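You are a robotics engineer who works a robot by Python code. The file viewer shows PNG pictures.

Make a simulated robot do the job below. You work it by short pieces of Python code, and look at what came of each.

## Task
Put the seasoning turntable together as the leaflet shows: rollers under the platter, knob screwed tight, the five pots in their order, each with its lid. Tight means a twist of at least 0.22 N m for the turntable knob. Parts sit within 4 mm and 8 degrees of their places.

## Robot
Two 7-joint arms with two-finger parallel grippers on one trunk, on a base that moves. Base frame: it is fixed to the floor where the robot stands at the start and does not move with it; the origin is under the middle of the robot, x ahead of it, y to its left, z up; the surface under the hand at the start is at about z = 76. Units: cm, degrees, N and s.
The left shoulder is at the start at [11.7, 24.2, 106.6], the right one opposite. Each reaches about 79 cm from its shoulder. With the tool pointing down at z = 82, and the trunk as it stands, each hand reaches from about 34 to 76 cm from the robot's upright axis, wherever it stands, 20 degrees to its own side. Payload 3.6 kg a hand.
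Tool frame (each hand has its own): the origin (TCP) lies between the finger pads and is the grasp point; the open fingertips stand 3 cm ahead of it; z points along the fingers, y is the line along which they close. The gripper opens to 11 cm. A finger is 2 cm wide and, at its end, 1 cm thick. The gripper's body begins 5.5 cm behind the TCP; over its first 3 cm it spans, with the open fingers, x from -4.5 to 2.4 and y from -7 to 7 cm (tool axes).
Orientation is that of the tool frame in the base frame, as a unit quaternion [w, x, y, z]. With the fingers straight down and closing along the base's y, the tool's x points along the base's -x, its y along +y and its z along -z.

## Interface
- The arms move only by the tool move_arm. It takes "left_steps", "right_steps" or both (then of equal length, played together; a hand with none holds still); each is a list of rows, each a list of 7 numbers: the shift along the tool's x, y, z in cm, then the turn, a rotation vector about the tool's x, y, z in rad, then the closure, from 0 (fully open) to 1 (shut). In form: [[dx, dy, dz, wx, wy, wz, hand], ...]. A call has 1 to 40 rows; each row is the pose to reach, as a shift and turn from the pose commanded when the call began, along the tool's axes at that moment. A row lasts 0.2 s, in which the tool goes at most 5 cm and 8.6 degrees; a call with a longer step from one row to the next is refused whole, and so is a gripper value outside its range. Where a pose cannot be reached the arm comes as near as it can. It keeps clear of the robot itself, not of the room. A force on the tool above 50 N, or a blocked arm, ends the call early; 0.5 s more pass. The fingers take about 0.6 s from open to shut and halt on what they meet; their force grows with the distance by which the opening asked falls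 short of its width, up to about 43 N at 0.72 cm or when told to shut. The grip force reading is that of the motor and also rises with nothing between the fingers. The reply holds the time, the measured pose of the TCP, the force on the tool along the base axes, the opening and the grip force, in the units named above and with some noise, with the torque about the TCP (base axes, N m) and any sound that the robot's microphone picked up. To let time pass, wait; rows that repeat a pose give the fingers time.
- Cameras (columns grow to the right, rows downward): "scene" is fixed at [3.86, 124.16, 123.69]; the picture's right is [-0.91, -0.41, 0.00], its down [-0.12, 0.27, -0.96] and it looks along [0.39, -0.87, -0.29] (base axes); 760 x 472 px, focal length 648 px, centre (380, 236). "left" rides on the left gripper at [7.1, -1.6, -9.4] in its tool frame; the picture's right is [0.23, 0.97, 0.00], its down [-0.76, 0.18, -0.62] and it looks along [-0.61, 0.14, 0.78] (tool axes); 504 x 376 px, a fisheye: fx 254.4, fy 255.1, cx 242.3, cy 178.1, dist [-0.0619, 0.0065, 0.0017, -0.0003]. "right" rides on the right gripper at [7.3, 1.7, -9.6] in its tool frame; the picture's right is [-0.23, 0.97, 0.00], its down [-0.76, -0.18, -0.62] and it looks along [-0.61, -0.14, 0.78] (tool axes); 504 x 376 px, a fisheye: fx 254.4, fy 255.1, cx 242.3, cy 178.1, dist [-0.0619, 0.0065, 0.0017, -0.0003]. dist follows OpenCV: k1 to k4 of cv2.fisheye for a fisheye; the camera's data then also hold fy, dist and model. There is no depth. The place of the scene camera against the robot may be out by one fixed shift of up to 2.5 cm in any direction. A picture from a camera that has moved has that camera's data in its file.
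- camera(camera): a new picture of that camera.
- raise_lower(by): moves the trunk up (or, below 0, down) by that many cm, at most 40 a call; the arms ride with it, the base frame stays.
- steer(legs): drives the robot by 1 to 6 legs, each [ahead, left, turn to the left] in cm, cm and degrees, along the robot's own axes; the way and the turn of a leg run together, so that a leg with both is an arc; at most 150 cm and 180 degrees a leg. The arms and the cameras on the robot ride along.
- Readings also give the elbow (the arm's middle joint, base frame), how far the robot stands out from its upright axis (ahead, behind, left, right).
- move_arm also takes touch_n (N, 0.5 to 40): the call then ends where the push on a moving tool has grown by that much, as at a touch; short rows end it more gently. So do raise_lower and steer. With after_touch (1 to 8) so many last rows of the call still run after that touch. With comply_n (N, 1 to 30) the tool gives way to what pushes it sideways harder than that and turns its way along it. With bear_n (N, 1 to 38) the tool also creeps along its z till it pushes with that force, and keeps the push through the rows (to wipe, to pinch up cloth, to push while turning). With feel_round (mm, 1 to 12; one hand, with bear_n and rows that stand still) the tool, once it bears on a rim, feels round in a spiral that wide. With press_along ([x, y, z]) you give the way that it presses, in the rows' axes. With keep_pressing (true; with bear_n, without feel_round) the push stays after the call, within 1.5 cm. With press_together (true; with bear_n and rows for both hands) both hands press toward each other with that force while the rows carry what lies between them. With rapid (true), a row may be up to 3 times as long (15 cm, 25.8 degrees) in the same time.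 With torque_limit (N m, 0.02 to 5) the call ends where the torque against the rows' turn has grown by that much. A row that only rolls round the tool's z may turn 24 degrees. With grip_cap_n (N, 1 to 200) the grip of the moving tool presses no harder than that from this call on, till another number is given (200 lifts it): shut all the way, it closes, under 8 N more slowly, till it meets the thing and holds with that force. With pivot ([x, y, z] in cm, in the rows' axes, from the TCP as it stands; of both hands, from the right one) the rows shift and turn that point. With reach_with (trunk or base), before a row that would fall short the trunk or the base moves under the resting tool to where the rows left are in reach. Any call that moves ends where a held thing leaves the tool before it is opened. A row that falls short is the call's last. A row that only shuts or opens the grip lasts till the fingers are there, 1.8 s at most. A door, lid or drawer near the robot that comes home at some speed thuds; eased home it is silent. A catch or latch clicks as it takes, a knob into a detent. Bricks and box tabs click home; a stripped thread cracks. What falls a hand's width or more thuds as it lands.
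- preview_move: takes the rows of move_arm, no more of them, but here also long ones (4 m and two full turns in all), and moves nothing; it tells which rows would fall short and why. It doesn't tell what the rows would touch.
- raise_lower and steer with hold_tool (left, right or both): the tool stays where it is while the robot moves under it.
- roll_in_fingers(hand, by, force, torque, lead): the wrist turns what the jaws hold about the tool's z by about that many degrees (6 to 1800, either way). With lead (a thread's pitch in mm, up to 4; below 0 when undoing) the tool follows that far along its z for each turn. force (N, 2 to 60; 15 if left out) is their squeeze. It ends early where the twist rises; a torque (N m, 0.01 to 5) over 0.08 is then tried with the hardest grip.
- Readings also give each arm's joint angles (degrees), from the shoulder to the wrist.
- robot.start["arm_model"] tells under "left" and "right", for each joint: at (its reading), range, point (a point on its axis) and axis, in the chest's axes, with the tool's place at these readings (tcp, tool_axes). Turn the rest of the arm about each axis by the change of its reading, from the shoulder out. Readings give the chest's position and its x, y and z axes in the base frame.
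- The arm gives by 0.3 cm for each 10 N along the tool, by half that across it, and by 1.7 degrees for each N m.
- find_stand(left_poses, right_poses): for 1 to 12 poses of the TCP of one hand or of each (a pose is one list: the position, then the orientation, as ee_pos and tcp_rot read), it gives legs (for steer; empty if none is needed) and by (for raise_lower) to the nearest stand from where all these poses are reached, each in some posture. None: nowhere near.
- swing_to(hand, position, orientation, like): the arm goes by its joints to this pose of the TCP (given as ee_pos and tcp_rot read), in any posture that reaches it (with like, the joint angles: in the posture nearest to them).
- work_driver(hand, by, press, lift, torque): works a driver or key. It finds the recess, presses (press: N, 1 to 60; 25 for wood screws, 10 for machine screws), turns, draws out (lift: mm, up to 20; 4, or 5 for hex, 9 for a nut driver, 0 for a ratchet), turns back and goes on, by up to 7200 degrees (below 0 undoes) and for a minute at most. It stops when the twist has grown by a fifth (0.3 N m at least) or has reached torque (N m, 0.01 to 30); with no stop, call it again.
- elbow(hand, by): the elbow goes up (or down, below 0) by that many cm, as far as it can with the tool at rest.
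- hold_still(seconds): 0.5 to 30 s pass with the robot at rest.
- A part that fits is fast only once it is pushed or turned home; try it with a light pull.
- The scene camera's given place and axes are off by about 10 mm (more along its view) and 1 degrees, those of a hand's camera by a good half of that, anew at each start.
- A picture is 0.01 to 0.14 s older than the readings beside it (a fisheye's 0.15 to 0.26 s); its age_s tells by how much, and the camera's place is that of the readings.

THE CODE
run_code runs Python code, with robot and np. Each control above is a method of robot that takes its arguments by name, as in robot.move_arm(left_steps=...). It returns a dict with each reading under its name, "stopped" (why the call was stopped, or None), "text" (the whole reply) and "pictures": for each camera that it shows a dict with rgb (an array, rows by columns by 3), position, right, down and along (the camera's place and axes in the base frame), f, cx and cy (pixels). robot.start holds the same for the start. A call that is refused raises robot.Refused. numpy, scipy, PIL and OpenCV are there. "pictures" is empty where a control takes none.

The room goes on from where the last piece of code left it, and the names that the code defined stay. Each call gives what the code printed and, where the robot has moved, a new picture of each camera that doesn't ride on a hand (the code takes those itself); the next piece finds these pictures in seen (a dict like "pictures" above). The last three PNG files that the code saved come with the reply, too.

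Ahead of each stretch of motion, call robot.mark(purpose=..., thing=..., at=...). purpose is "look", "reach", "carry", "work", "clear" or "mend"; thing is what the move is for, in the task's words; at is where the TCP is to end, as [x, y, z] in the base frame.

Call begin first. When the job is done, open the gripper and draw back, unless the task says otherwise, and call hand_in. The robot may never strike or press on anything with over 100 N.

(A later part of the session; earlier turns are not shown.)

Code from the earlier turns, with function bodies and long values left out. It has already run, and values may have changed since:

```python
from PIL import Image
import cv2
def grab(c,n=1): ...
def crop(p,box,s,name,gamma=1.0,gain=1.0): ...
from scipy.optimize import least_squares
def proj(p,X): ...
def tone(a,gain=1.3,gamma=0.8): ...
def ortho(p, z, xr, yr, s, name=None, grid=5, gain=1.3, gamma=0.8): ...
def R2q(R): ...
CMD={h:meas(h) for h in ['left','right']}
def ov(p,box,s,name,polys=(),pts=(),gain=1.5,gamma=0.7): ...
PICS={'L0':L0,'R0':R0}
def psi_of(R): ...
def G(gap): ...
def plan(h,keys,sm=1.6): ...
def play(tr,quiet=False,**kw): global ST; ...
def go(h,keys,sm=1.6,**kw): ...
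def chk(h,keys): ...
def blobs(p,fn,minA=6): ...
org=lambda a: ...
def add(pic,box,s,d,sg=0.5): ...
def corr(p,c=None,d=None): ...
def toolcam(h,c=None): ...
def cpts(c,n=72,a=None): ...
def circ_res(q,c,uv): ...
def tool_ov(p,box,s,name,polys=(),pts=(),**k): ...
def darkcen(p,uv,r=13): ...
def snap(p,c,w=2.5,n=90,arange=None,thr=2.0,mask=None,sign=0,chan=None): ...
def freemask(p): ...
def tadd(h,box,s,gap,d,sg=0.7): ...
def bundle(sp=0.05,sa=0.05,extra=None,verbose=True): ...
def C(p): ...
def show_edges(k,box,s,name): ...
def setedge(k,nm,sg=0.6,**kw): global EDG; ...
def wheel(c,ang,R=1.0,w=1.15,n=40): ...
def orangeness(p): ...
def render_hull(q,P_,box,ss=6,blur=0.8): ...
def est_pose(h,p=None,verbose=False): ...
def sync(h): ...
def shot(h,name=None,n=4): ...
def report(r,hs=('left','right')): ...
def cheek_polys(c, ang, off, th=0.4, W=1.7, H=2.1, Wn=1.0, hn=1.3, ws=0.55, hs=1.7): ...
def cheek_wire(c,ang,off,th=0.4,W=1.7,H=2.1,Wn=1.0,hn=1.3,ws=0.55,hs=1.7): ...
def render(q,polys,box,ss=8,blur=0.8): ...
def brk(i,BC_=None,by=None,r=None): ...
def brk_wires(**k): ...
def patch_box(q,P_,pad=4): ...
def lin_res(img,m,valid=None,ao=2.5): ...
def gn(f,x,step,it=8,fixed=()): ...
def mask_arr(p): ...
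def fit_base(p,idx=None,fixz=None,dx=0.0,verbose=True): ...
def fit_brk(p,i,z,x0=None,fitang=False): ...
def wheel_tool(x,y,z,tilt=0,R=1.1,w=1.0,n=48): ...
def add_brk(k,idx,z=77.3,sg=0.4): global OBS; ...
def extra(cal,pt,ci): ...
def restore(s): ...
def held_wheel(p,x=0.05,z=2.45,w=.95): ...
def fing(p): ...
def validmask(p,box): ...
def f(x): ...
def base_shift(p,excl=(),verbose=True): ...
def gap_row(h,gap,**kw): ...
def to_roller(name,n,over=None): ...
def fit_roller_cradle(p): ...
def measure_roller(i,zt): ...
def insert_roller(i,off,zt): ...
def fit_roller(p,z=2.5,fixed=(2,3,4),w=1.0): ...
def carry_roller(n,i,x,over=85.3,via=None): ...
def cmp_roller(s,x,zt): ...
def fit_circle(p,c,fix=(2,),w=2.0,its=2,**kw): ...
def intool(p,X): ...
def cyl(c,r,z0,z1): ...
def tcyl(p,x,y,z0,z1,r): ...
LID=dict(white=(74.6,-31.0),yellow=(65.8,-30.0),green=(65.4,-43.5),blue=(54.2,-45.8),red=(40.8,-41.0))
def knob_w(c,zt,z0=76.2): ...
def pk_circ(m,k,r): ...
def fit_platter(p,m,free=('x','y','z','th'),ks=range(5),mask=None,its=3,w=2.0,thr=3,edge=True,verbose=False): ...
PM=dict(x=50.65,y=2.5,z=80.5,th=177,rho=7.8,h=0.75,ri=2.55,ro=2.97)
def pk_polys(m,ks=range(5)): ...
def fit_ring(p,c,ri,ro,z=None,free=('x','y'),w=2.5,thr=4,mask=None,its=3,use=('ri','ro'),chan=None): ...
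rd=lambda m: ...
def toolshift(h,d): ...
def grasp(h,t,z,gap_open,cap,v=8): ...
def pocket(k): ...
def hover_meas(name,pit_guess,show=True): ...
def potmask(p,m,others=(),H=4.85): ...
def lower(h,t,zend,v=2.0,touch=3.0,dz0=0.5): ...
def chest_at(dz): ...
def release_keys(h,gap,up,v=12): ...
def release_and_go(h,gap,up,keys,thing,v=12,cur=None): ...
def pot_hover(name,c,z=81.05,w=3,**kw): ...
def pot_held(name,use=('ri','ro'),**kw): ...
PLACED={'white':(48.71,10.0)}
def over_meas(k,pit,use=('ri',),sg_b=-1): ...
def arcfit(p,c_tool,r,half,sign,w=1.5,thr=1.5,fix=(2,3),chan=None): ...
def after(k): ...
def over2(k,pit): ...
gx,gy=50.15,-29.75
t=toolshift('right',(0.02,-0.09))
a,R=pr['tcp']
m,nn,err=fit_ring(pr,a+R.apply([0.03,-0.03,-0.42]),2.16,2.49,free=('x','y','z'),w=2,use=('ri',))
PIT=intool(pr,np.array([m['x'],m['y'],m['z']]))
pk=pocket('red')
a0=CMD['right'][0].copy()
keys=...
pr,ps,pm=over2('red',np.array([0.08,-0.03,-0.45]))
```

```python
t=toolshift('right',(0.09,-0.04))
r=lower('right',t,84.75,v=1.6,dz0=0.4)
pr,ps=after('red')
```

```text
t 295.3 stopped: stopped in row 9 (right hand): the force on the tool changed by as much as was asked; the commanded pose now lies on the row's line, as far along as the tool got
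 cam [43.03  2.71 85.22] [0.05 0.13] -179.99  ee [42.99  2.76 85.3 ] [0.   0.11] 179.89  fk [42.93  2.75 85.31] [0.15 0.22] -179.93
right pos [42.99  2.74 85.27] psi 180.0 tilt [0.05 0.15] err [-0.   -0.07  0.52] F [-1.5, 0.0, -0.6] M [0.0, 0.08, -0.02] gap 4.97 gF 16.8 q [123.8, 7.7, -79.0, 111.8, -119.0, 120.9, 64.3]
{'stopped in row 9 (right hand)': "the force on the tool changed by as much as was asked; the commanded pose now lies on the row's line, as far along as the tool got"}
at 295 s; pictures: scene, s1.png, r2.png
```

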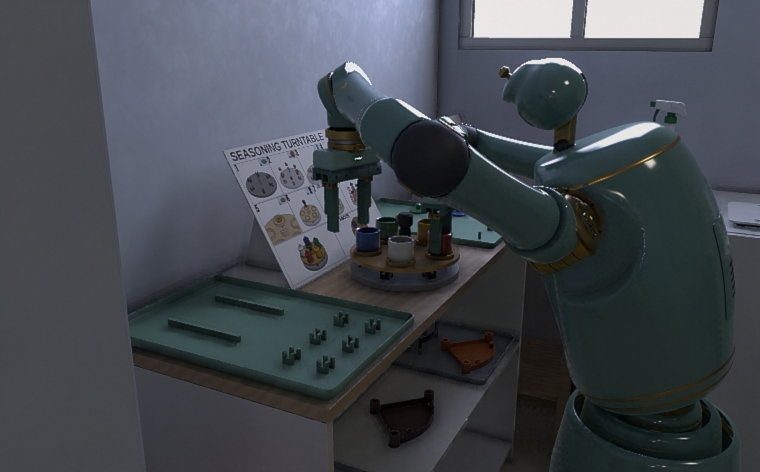

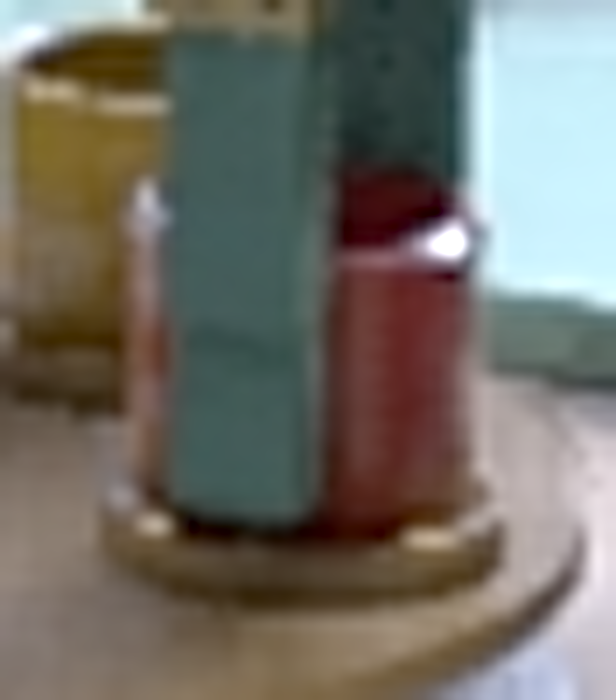

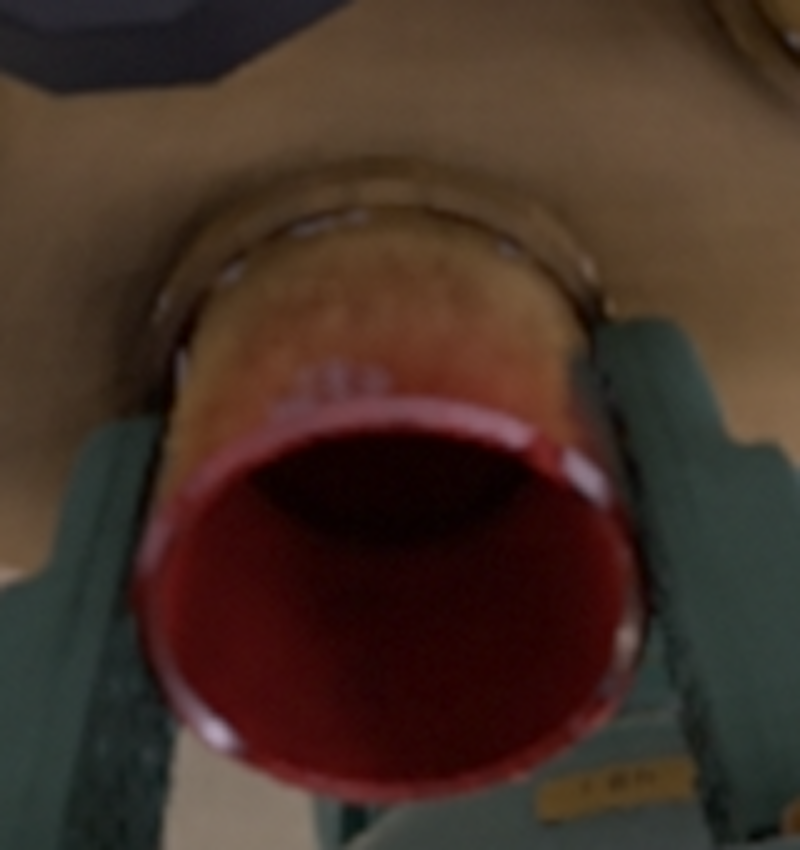

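```python
def lidview(p,c,s=10,half=36,polys=()):
    u=np.round(proj(C(p),np.array([c[0],c[1],77.5]))).astype(int)
    x0=int(np.clip(u[0]-half,0,p['rgb'].shape[1]-2*half)); y0=int(np.clip(u[1]-half,0,p['rgb'].shape[0]-2*half))
    return ov(C(p),(x0,y0,x0+2*half,y0+2*half),s,None,polys,gain=1.3)
ims=[]
for nm,k in [('yellow_hover','yellow'),('green_hover','red'),('green_held','red'),('blue_hover','green'),('white_hover','blue'),('red_hover','blue'),('green_hover','white'),('green_hover','yellow')]:
    ims.append(lidview(PICS[nm],LID[k],s=5,half=40))
Image.fromarray(np.vstack([np.hstack(ims[:4]),np.hstack(ims[4:])])).save('m1.png')
ps=grab('scene',10); ps['h']='scene'
crop(ps,(380,195,510,245),10,'s1.png',gain=1.5,gamma=0.8)
crop(PICS['S0'],(455,205,515,240),18,'s2.png',gain=1.5,gamma=0.8)
```

```text
at 295 s; pictures: m1.png, s1.png, s2.png
```

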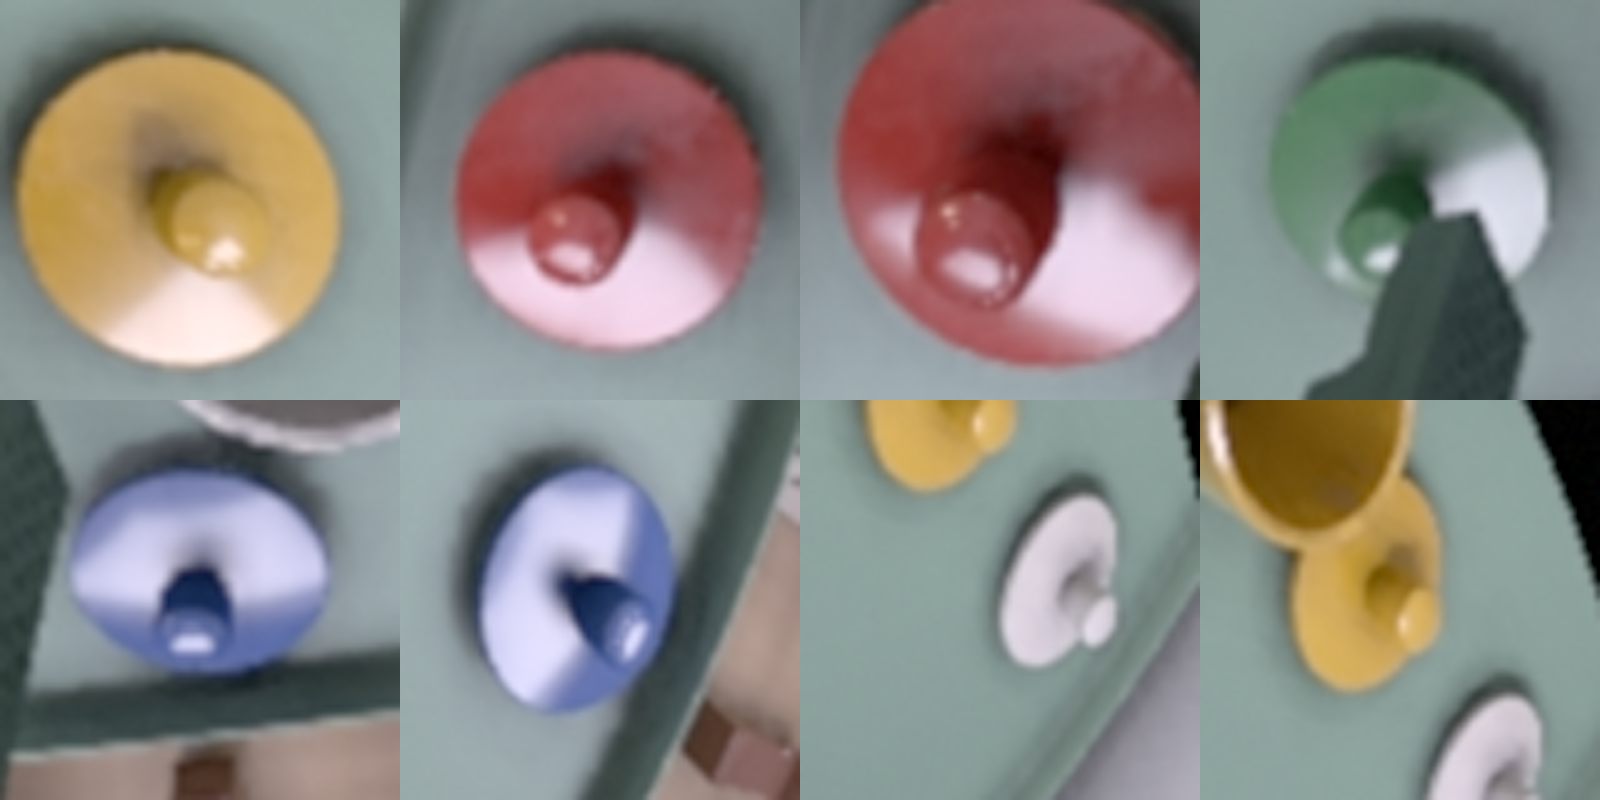

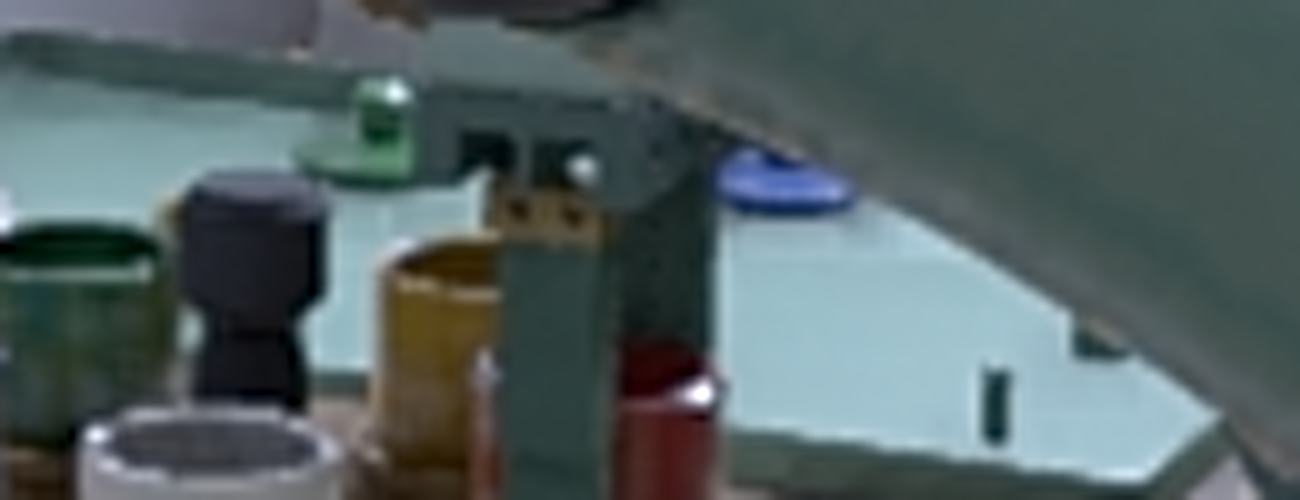

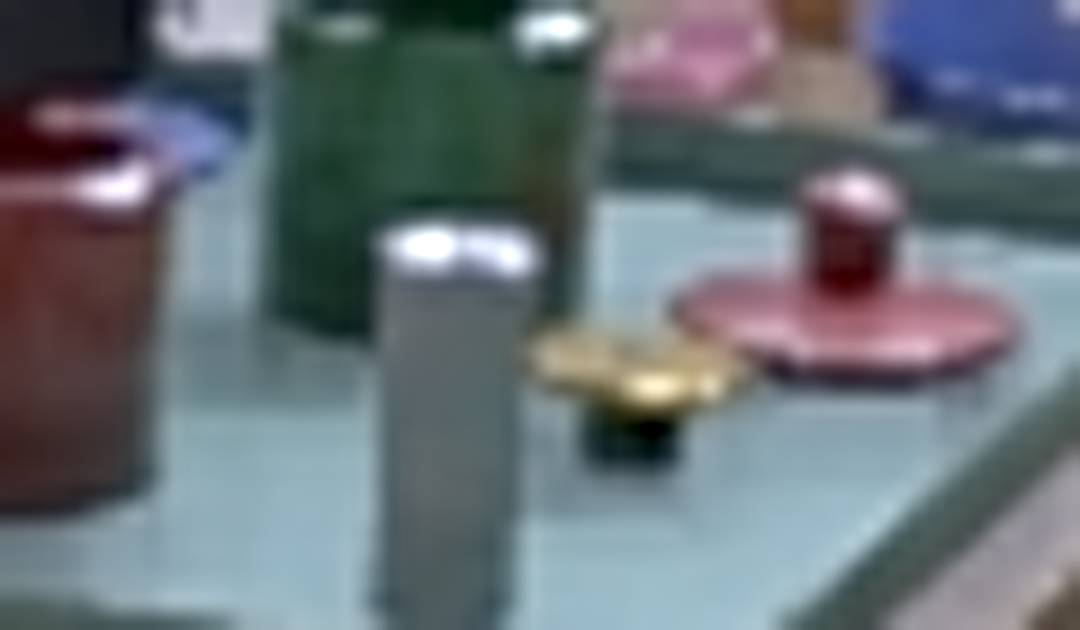

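```python
def fit_multi(ps_,c,fix=(),w=2.5,**kw):
    c=np.array(c,float); free=[i for i in range(4) if i not in fix]
    for it in range(3):
        obs=[(C(p),snap(p,c,w=w if it==0 else 1.5,n=60,thr=4,mask=freemask(p),**kw)) for p in ps_]
        def f(x):
            cc=c.copy(); cc[free]=x; return np.concatenate([circ_res(q,cc,uv) for q,uv in obs if len(uv)])
        s=least_squares(f,c[free],loss='soft_l1',f_scale=.3); c[free]=s.x
    return c,[len(o[1]) for o in obs],round(float(np.median(np.abs(s.fun))),2)
res={}
for k,nms,c0 in [('red',['green_hover','green_held'],(40.7,-41.0)),('blue',['white_hover','red_hover','green_hover'],(54.1,-45.8)),('yellow',['yellow_hover','blue_pre','tray_hi'],(65.7,-30)),('green',['blue_pre','yellow_hover','blue_hover'],(65.4,-43.5)),('white',['blue_pre','tray_hi','white_hover'],(74.5,-31))]:
    res[k]=fit_multi([PICS[n] for n in nms],[c0[0],c0[1],76.9,2.6],w=3); print(k,res[k])
ims=[]
for nm,k in [('yellow_hover','yellow'),('green_hover','red'),('green_held','red'),('blue_hover','green'),('white_hover','blue'),('red_hover','blue'),('green_hover','white'),('green_hover','yellow')]:
    cc,nn,err=fit_circle(PICS[nm],[res[k][0][0],res[k][0][1],76.85,2.6],fix=(2,3),w=2.5,n=60,thr=4,mask=freemask(PICS[nm]))
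    ims.append(lidview(PICS[nm],LID[k],s=5,half=40,polys=[cpts(cc),(cpts([cc[0],cc[1],77.1,.7]),(255,0,255)),(cpts([cc[0],cc[1],78.7,.7]),(0,255,255))]))
Image.fromarray(np.vstack([np.hstack(ims[:4]),np.hstack(ims[4:])])).save('m1.png')
```

```text
red (array([ 40.67, -41.42,  76.3 ,   2.65]), [35, 60], 0.23)
blue (array([ 54.09, -45.91,  76.79,   2.53]), [48, 57, 40], 0.36)
yellow (array([ 65.64, -30.04,  77.02,   2.52]), [60, 42, 24], 0.29)
green (array([ 65.3 , -43.52,  76.99,   2.52]), [55, 59, 41], 0.25)
white (array([ 74.52, -31.  ,  76.91,   2.56]), [34, 10, 37], 0.13)
at 295 s; pictures: m1.png
```

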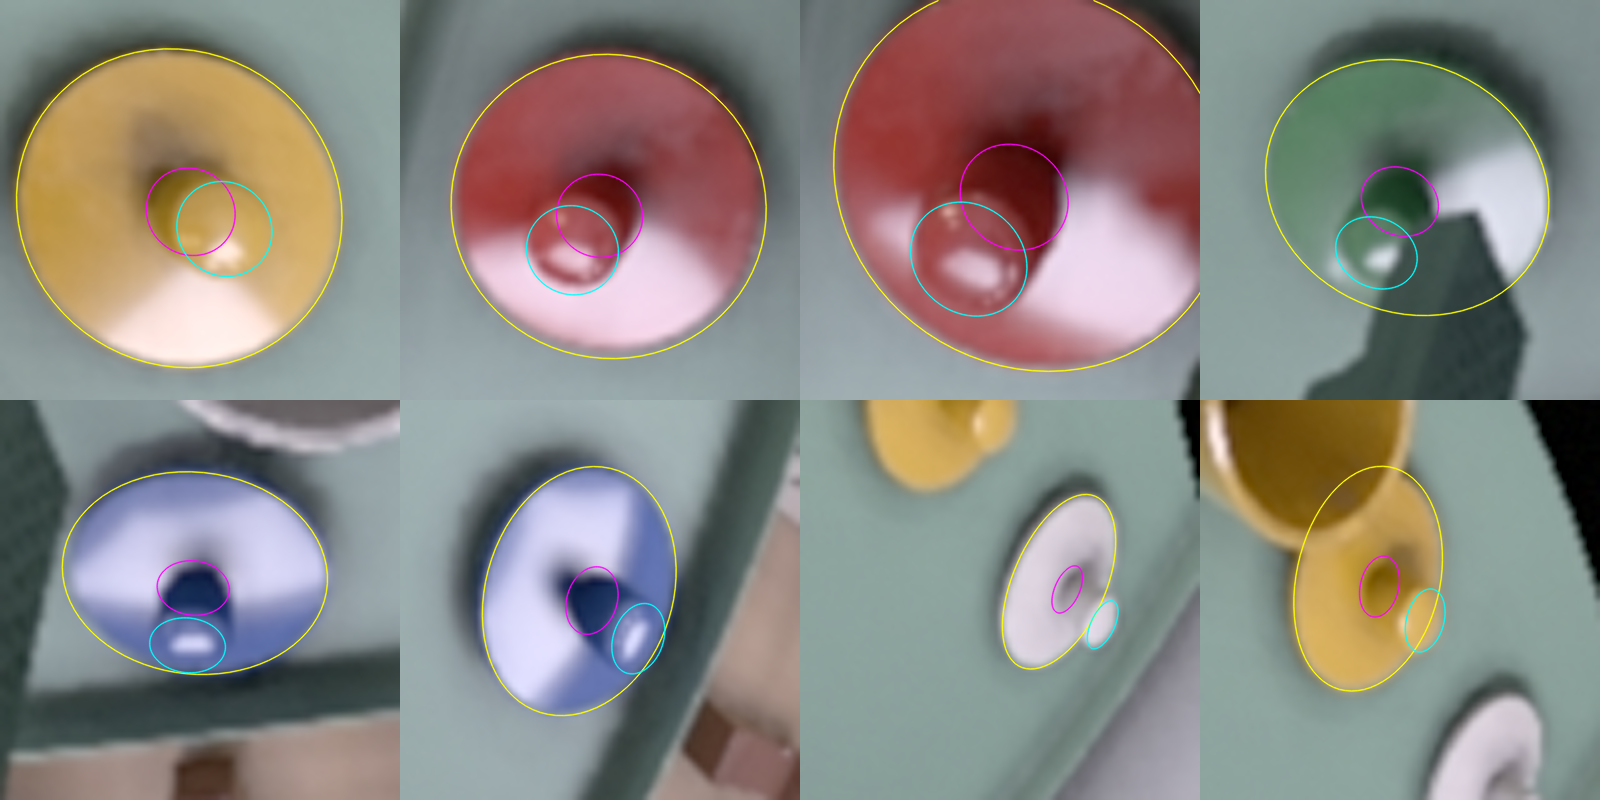

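```python
PLACED['red']=(43.0,2.74)
LID.update(white=(74.52,-31.0),yellow=(65.66,-30.05),green=(65.32,-43.52),blue=(54.12,-45.85),red=(40.65,-41.1))
a0=release_and_go('right',6.5,8,None,'red pot')
gx,gy=LID['white']
robot.mark(purpose='reach',thing='white lid',at=[gx,gy,80.4])
keys=[dict(p=a0+[0,0,4.5],v=10),dict(p=a0+[0.5,-1.2,8.0],v=14),dict(p=[58,-20,93],psi=-228,v=24,w=42,gap=4.5),dict(p=[71.5,-30.3,87.5],psi=-268,v=22,w=42,gap=3.6),dict(p=[gx,gy,85.0],psi=-273,v=12),dict(p=[gx,gy,83.3],v=8)]
print(chk('right',keys))
r=go('right',keys)
def lid_hover(name,c,z=76.95):
    pr=shot('right',name)
    cc,nn,err=fit_circle(pr,[c[0],c[1],z,2.53],fix=(2,3),w=3.5,n=72,thr=4,mask=freemask(pr),its=3); it=intool(pr,cc[:3]); print(cc,nn,err,it)
    c2,nn,err=fit_circle(pr,cc,fix=(3,),w=1.5,n=72,thr=4,mask=freemask(pr)); print('z free',c2,nn,err,intool(pr,c2[:3]))
    ov(C(pr),(180,50,320,190),6,'r2.png',[cpts(cc),(cpts([cc[0],cc[1],77.15,.68]),(255,0,255)),(cpts([cc[0],cc[1],78.55,.68]),(0,255,255))],gain=1.3); crop(pr,(0,0,504,376),2,'r1.png',gain=1.3,gamma=0.8)
    return pr,cc,it
pr,cc,it=lid_hover('wlid_hover',(gx,gy))
ps=grab('scene',8); ps['h']='scene'
ov(C(ps),(345,205,465,275),9,'s1.png',[cpts([v[0],v[1],85.4,2.5]) for v in PLACED.values()],gain=1.6);
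```

```text
(19, 'every row is in reach')
t 300.6 stopped: None
 cam [ 74.61 -31.09  83.32] [-0.06  0.29] 87.11  ee [ 74.6  -31.1   83.29] [0.08 0.08] 87.08  fk [ 74.48 -31.05  83.32] [0.01 0.29] 87.05
right pos [ 74.58 -31.08  83.31] psi 87.1 tilt [0.01 0.21] err [ 0.06 -0.08  0.01] F [0.9, 0.3, 0.4] M [0.02, 0.0, -0.01] gap 3.62 gF 0.1 q [123.3, 26.0, -91.1, 39.8, -127.8, 120.0, 66.0]
[ 74.66 -30.87  76.95   2.53] 56 0.52 [-0.19 -0.07  6.36]
z free [ 74.62 -30.97  77.22   2.53] 54 0.11 [-0.09 -0.04  6.09]
at 301 s; pictures: scene, r2.png, r1.png, s1.png
```

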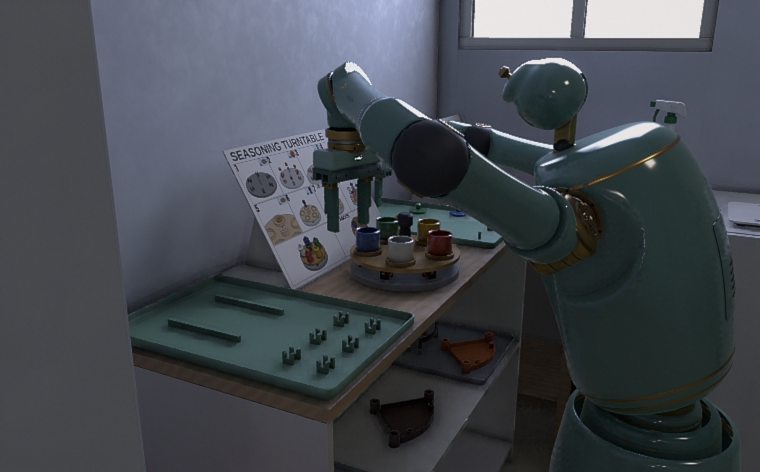

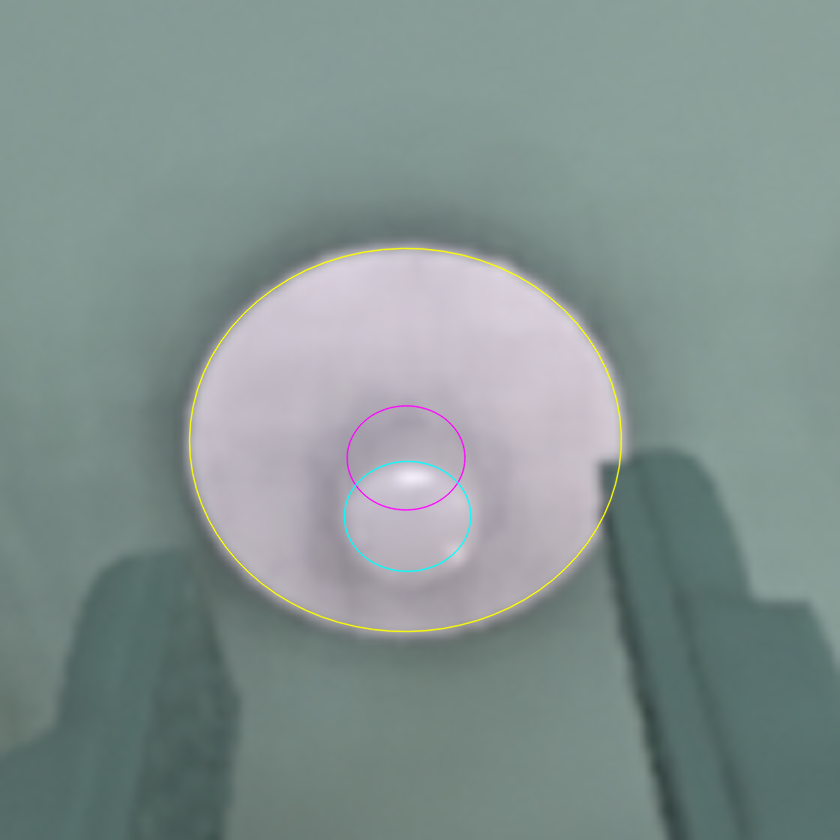

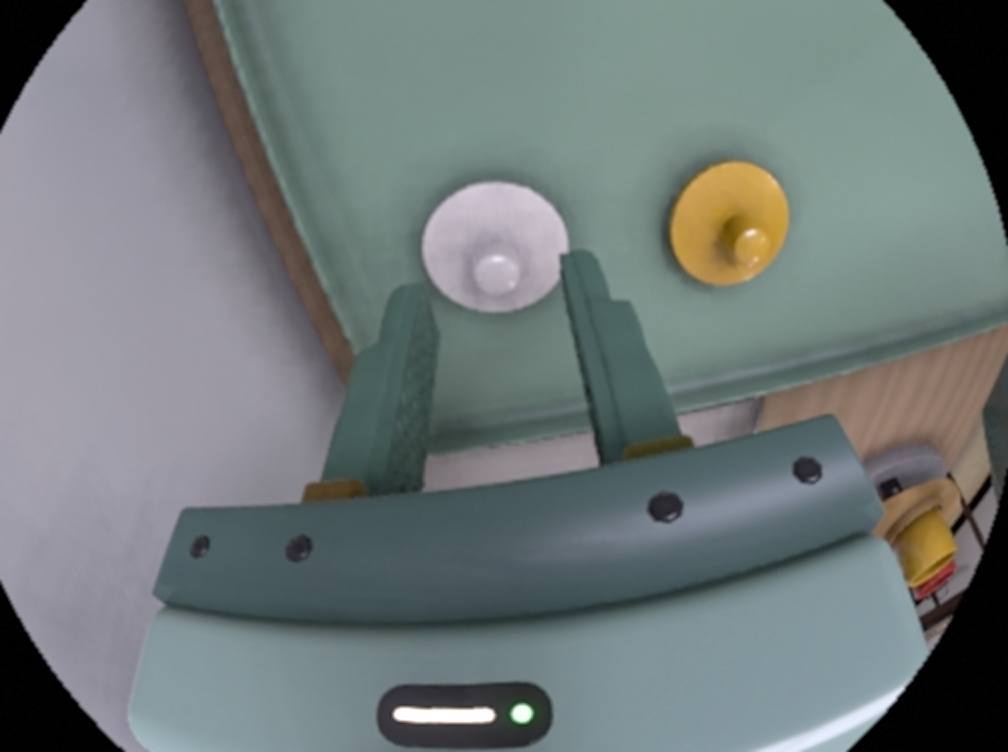

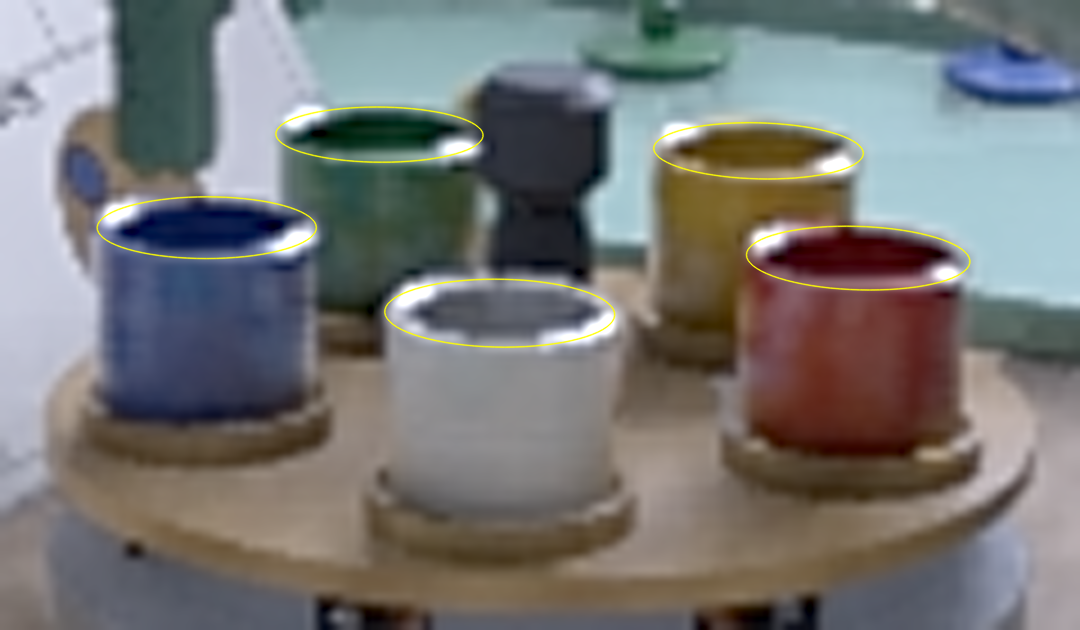

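```python
t=toolshift('right',(-0.1,-0.05))
robot.mark(purpose='reach',thing='white lid',at=[74.6,-31.0,80.5])
r=grasp('right',t,80.5,3.0,20,v=5)
def lid_held(name,g=(0,-0.03,3.4)):
    pr=shot('right',name); a,R=pr['tcp']; c=a+R.apply(g)
    cc,nn,err=fit_circle(pr,[c[0],c[1],c[2],2.55],fix=(3,),w=3,n=90,thr=4,mask=freemask(pr),its=3); it=intool(pr,cc[:3]); print(cc,nn,err,it)
    ov(C(pr),(180,70,320,210),6,'r2.png',[cpts(cc),(cpts([cc[0],cc[1],cc[2]+.15,.68]),(255,0,255)),(cpts([cc[0],cc[1],cc[2]+1.55,.68]),(0,255,255))],gain=1.3)
    return pr,cc,it
pr,cc,LIT=lid_held('wlid_held')
```

```text
t 303.3 stopped: None
 cam [ 74.71 -31.    80.43] [-0.09 -0.1 ] 86.93  ee [ 74.76 -31.02  80.55] [ 0.07 -0.25] 86.92  fk [ 74.54 -30.85  80.57] [ 0.05 -0.14] 87.05
right pos [ 74.69 -30.97  80.51] psi 87.0 tilt [ 0.   -0.17] err [ 0.12 -0.07  0.01] F [-0.1, -2.5, 2.3] M [-0.04, 0.0, -0.01] gap 1.34 gF 21.3 q [120.2, 26.7, -90.0, 41.9, -127.8, 116.6, 69.2]
[ 74.73 -30.93  77.     2.55] 51 0.14 [-0.06 -0.04  3.51]
at 303 s; pictures: scene, r2.png
```

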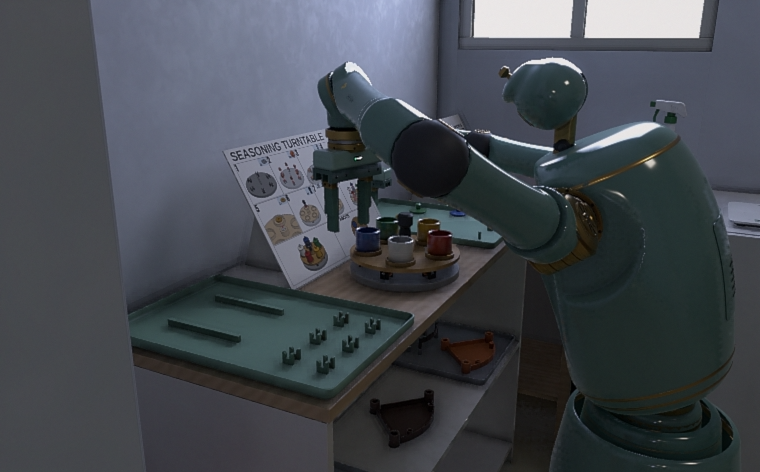

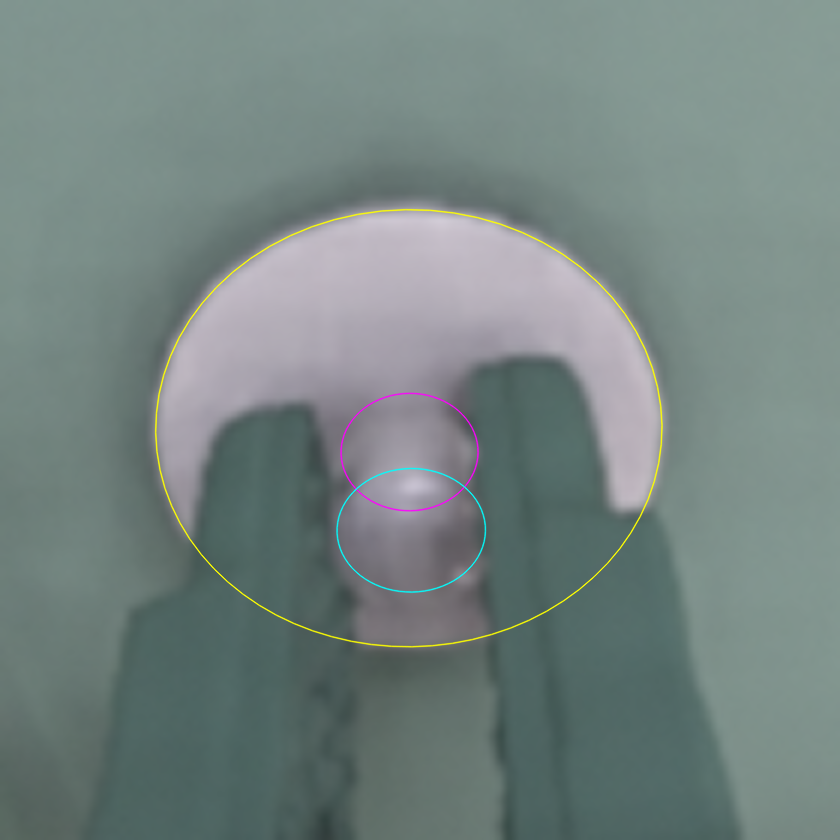

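```python
px,py=PLACED['white']; a0=CMD['right'][0].copy()
keys=[dict(p=a0+[-0.2,0,3.0],v=10),dict(p=[64,-24,91],v=22,psi=-262),dict(p=[54,-6,95.2],v=24,psi=-246),dict(p=[px+0.2,py-1.0,94.8],v=22,psi=-235),dict(p=[px,py,92.6],v=10),dict(p=[px,py,90.9],v=8)]
print(chk('right',keys))
robot.mark(purpose='carry',thing='white lid',at=[px,py,89.0])
r=go('right',keys)
def lid_over(k,lit,sg=1):
    pr=shot('right',k+'_lidover',n=6); a,R=pr['tcp']; c=a+R.apply(lit); psi=psi_of(R)
    cl,nn,err=fit_circle(pr,[c[0],c[1],c[2],2.55],fix=(2,3),w=1.5,n=90,thr=3,mask=freemask(pr),its=2); print('lid',intool(pr,cl[:3]),nn,err)
    pt=intool(pr,np.array([*PLACED[k],85.42])); print('pot expected',pt)
    polys=[cpts(cl)]
    for nm,rr,sgn,col in (('inner',2.16,1,(255,0,255)),('outer',2.49,-1,(0,255,255))):
        try:
            i=arcfit(pr,pt,rr,50,sgn,w=2.5); print(nm,i[:4]); polys.append((cpts(i[4]),col))
        except Exception as e: print(nm,e)
    ov(C(pr),(185,55,315,185),7,'r1.png',polys,gain=1.3)
    crop(pr,(185,55,315,185),7,'r2.png',gain=1.4,gamma=0.8)
    ps=grab('scene',8); ps['h']='scene'; u=np.round(proj(C(ps),np.array([a[0],a[1],85.5]))).astype(int)
    crop(ps,(u[0]-22,u[1]-25,u[0]+22,u[1]+25),18,'s1.png',gain=1.7,gamma=0.75)
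    return pr,ps
pr,ps=lid_over('white',LIT)
```

```text
(17, 'every row is in reach')
t 307.1 stopped: None
 cam [48.58 10.07 90.91] [-0.23  0.18] 125.21  ee [48.72 10.   90.84] [0.05 0.1 ] 125.23  fk [48.51 10.03 90.93] [-0.13  0.08] 125.28
right pos [48.62 10.03 90.89] psi 125.2 tilt [-0.1   0.13] err [-0.09  0.03 -0.01] F [-1.1, 0.6, 0.1] M [-0.01, -0.01, 0.01] gap 1.34 gF 20.4 q [128.7, -6.3, -75.7, 82.6, -125.4, 131.0, 99.2]
lid [ 0.02 -0.02  3.51] 48 0.41
pot expected [ 0.1  -0.06  5.47]
inner (array([ 0.02, -0.07,  5.47]), np.float64(2.16), 37, 0.2)
outer (array([-0.07, -0.12,  5.47]), np.float64(2.49), 38, 0.13)
at 307 s; pictures: scene, r1.png, r2.png, s1.png
```

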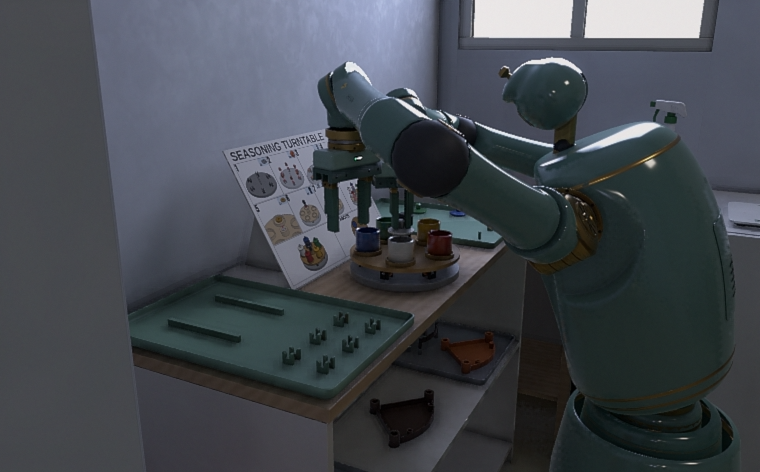

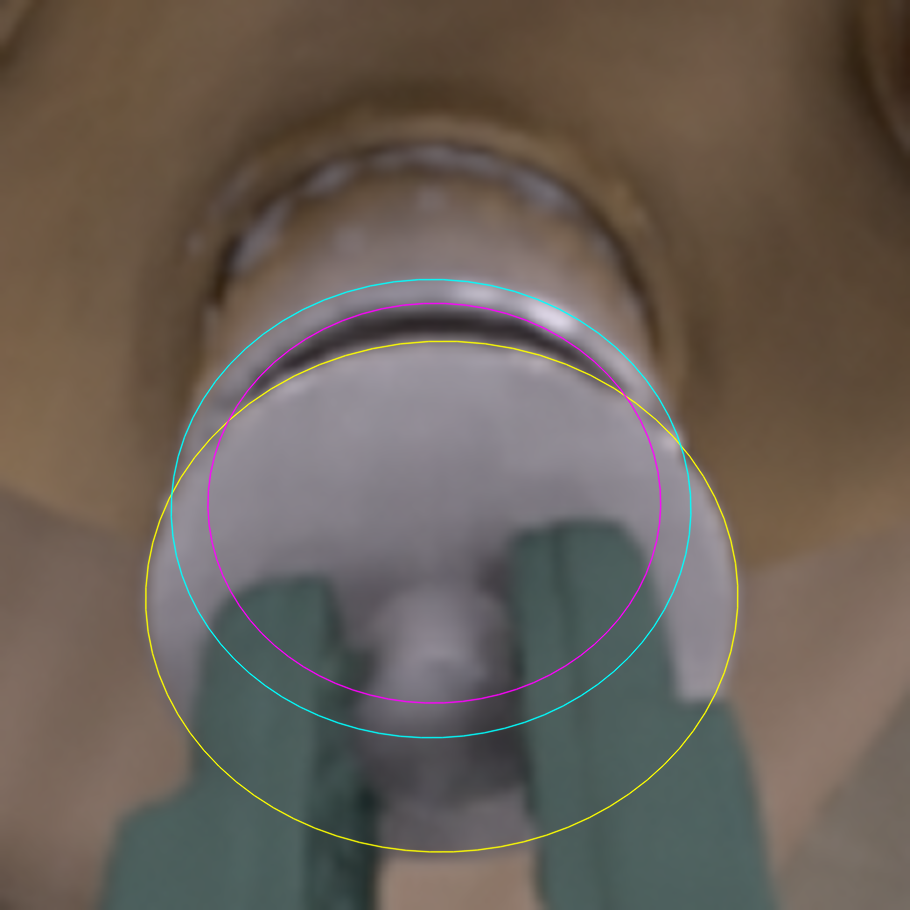

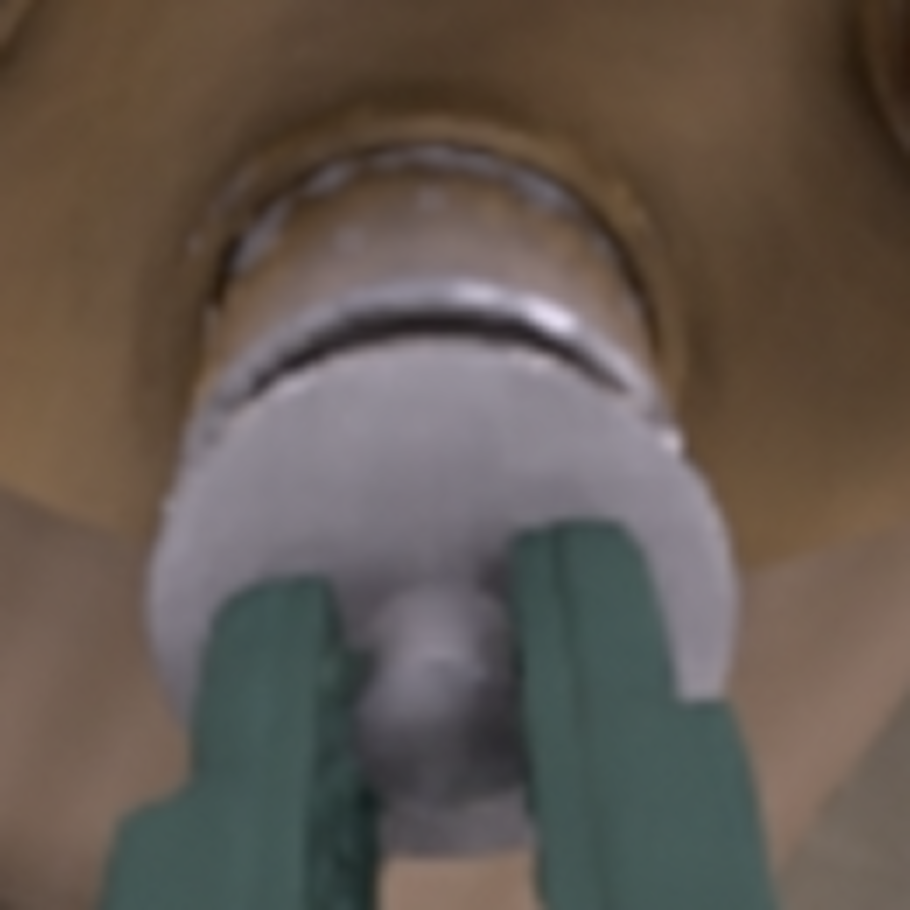

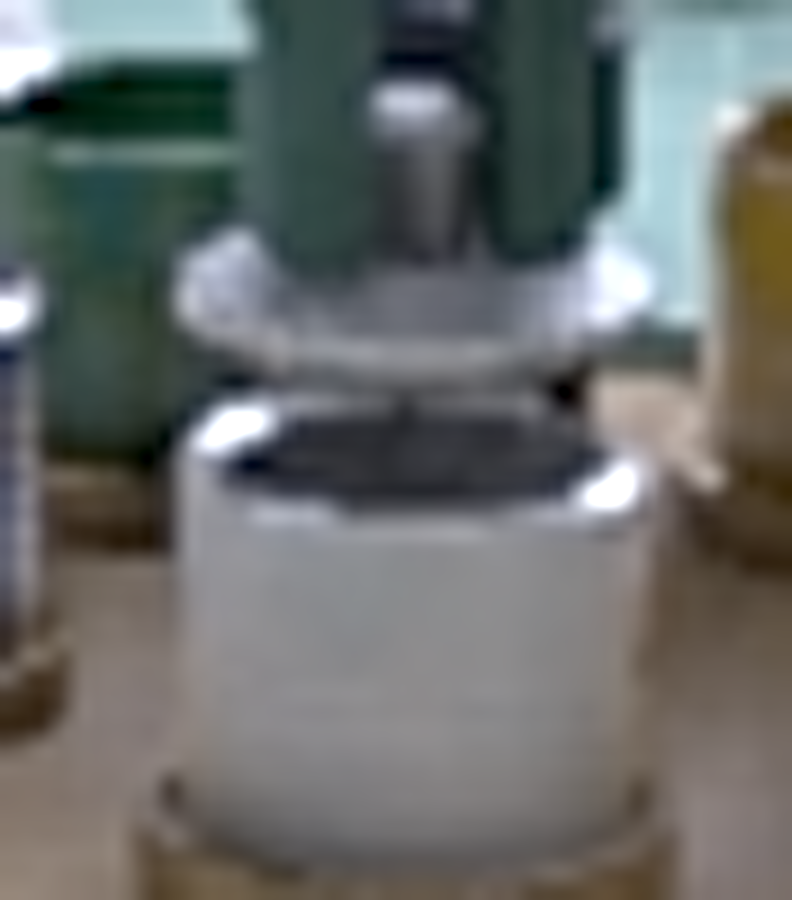

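```python
t=toolshift('right',(-0.02,-0.04))
r=lower('right',t,88.5,v=1.4,dz0=0.4,touch=7)
def lid_after(k):
    a=est_pose('right')[0]
    ps=grab('scene',8); ps['h']='scene'; u=np.round(proj(C(ps),np.array([a[0],a[1],85.5]))).astype(int)
    crop(ps,(u[0]-22,u[1]-25,u[0]+22,u[1]+25),16,'s1.png',gain=1.7,gamma=0.75)
    pr=shot('right',k+'_lidon'); crop(pr,(185,55,315,185),6,'r2.png',gain=1.4,gamma=0.8)
    a,R=pr['tcp']; c=a+R.apply(LIT)
    cc,nn,err=fit_circle(pr,[c[0],c[1],c[2],2.55],fix=(3,),w=2,n=90,thr=3,mask=freemask(pr),its=3); print('lid',cc,nn,err,intool(pr,cc[:3]))
    return pr,ps
pr,ps=lid_after('white')
```

```text
t 309.5 stopped: stopped in row 10 (right hand): the force on the tool changed by as much as was asked; the commanded pose now lies on the row's line, as far along as the tool got
 cam [48.52 10.04 89.22] [-0.04  0.05] 125.12  ee [48.76 10.08 89.15] [0.05 0.1 ] 125.23  fk [48.63 10.03 89.18] [0.05 0.08] 125.16
right pos [48.64 10.05 89.18] psi 125.2 tilt [0.02 0.08] err [-0.09  0.01  0.68] F [-0.9, 0.6, 0.7] M [-0.02, -0.03, -0.04] gap 1.34 gF 20.9 q [126.5, -6.0, -76.6, 84.1, -126.3, 129.3, 100.9]
{'stopped in row 10 (right hand)': "the force on the tool changed by as much as was asked; the commanded pose now lies on the row's line, as far along as the tool got"}
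lid [48.63 10.12 85.67  2.55] 48 0.21 [-0.06 -0.03  3.51]
at 310 s; pictures: scene, s1.png, r2.png
```

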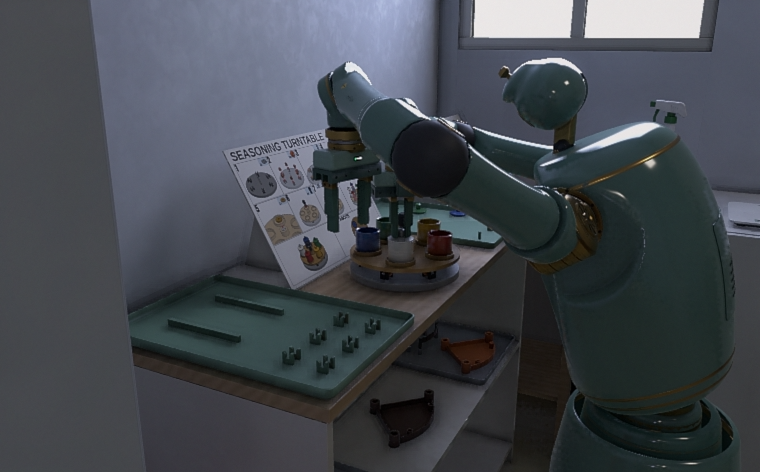

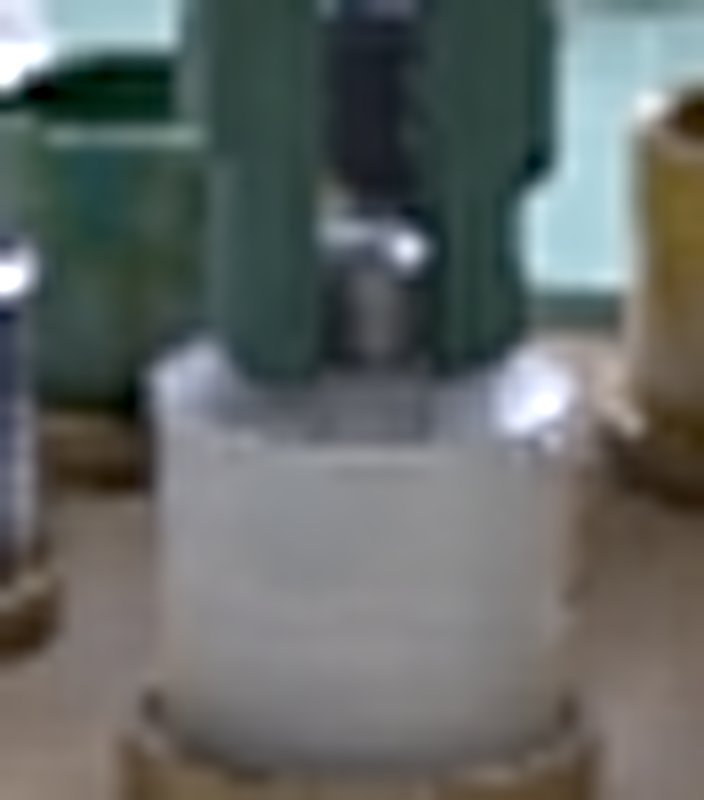

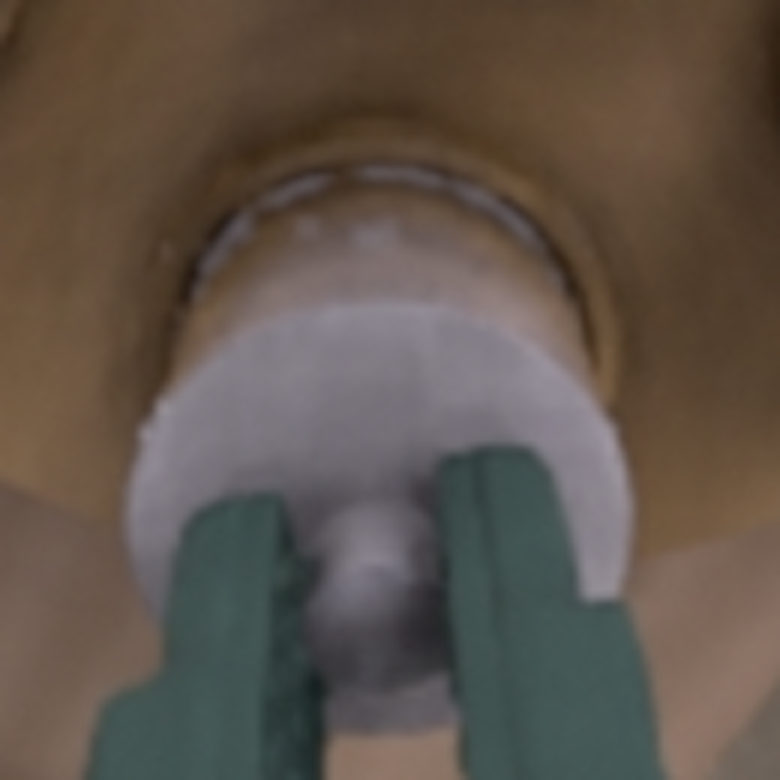

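```python
ortho(C(PICS['green_hover']),77.9,(35,70),(-60,-35),22,'o1.png',gain=1.3)
crop(PICS['S0'],(400,90,540,240),6,'s1.png',gain=1.6,gamma=0.8)
a=np.hstack([tone(PICS[k]['rgb'],1.4,0.8) for k in ('R0','R1')]); b=np.hstack([tone(PICS[k]['rgb'],1.4,0.8) for k in ('R15','R17')])
Image.fromarray(cv2.resize(np.vstack([a,b]),None,fx=1.5,fy=1.5,interpolation=cv2.INTER_CUBIC)).save('m1.png')
```

```text
at 310 s; pictures: o1.png, s1.png, m1.png
```

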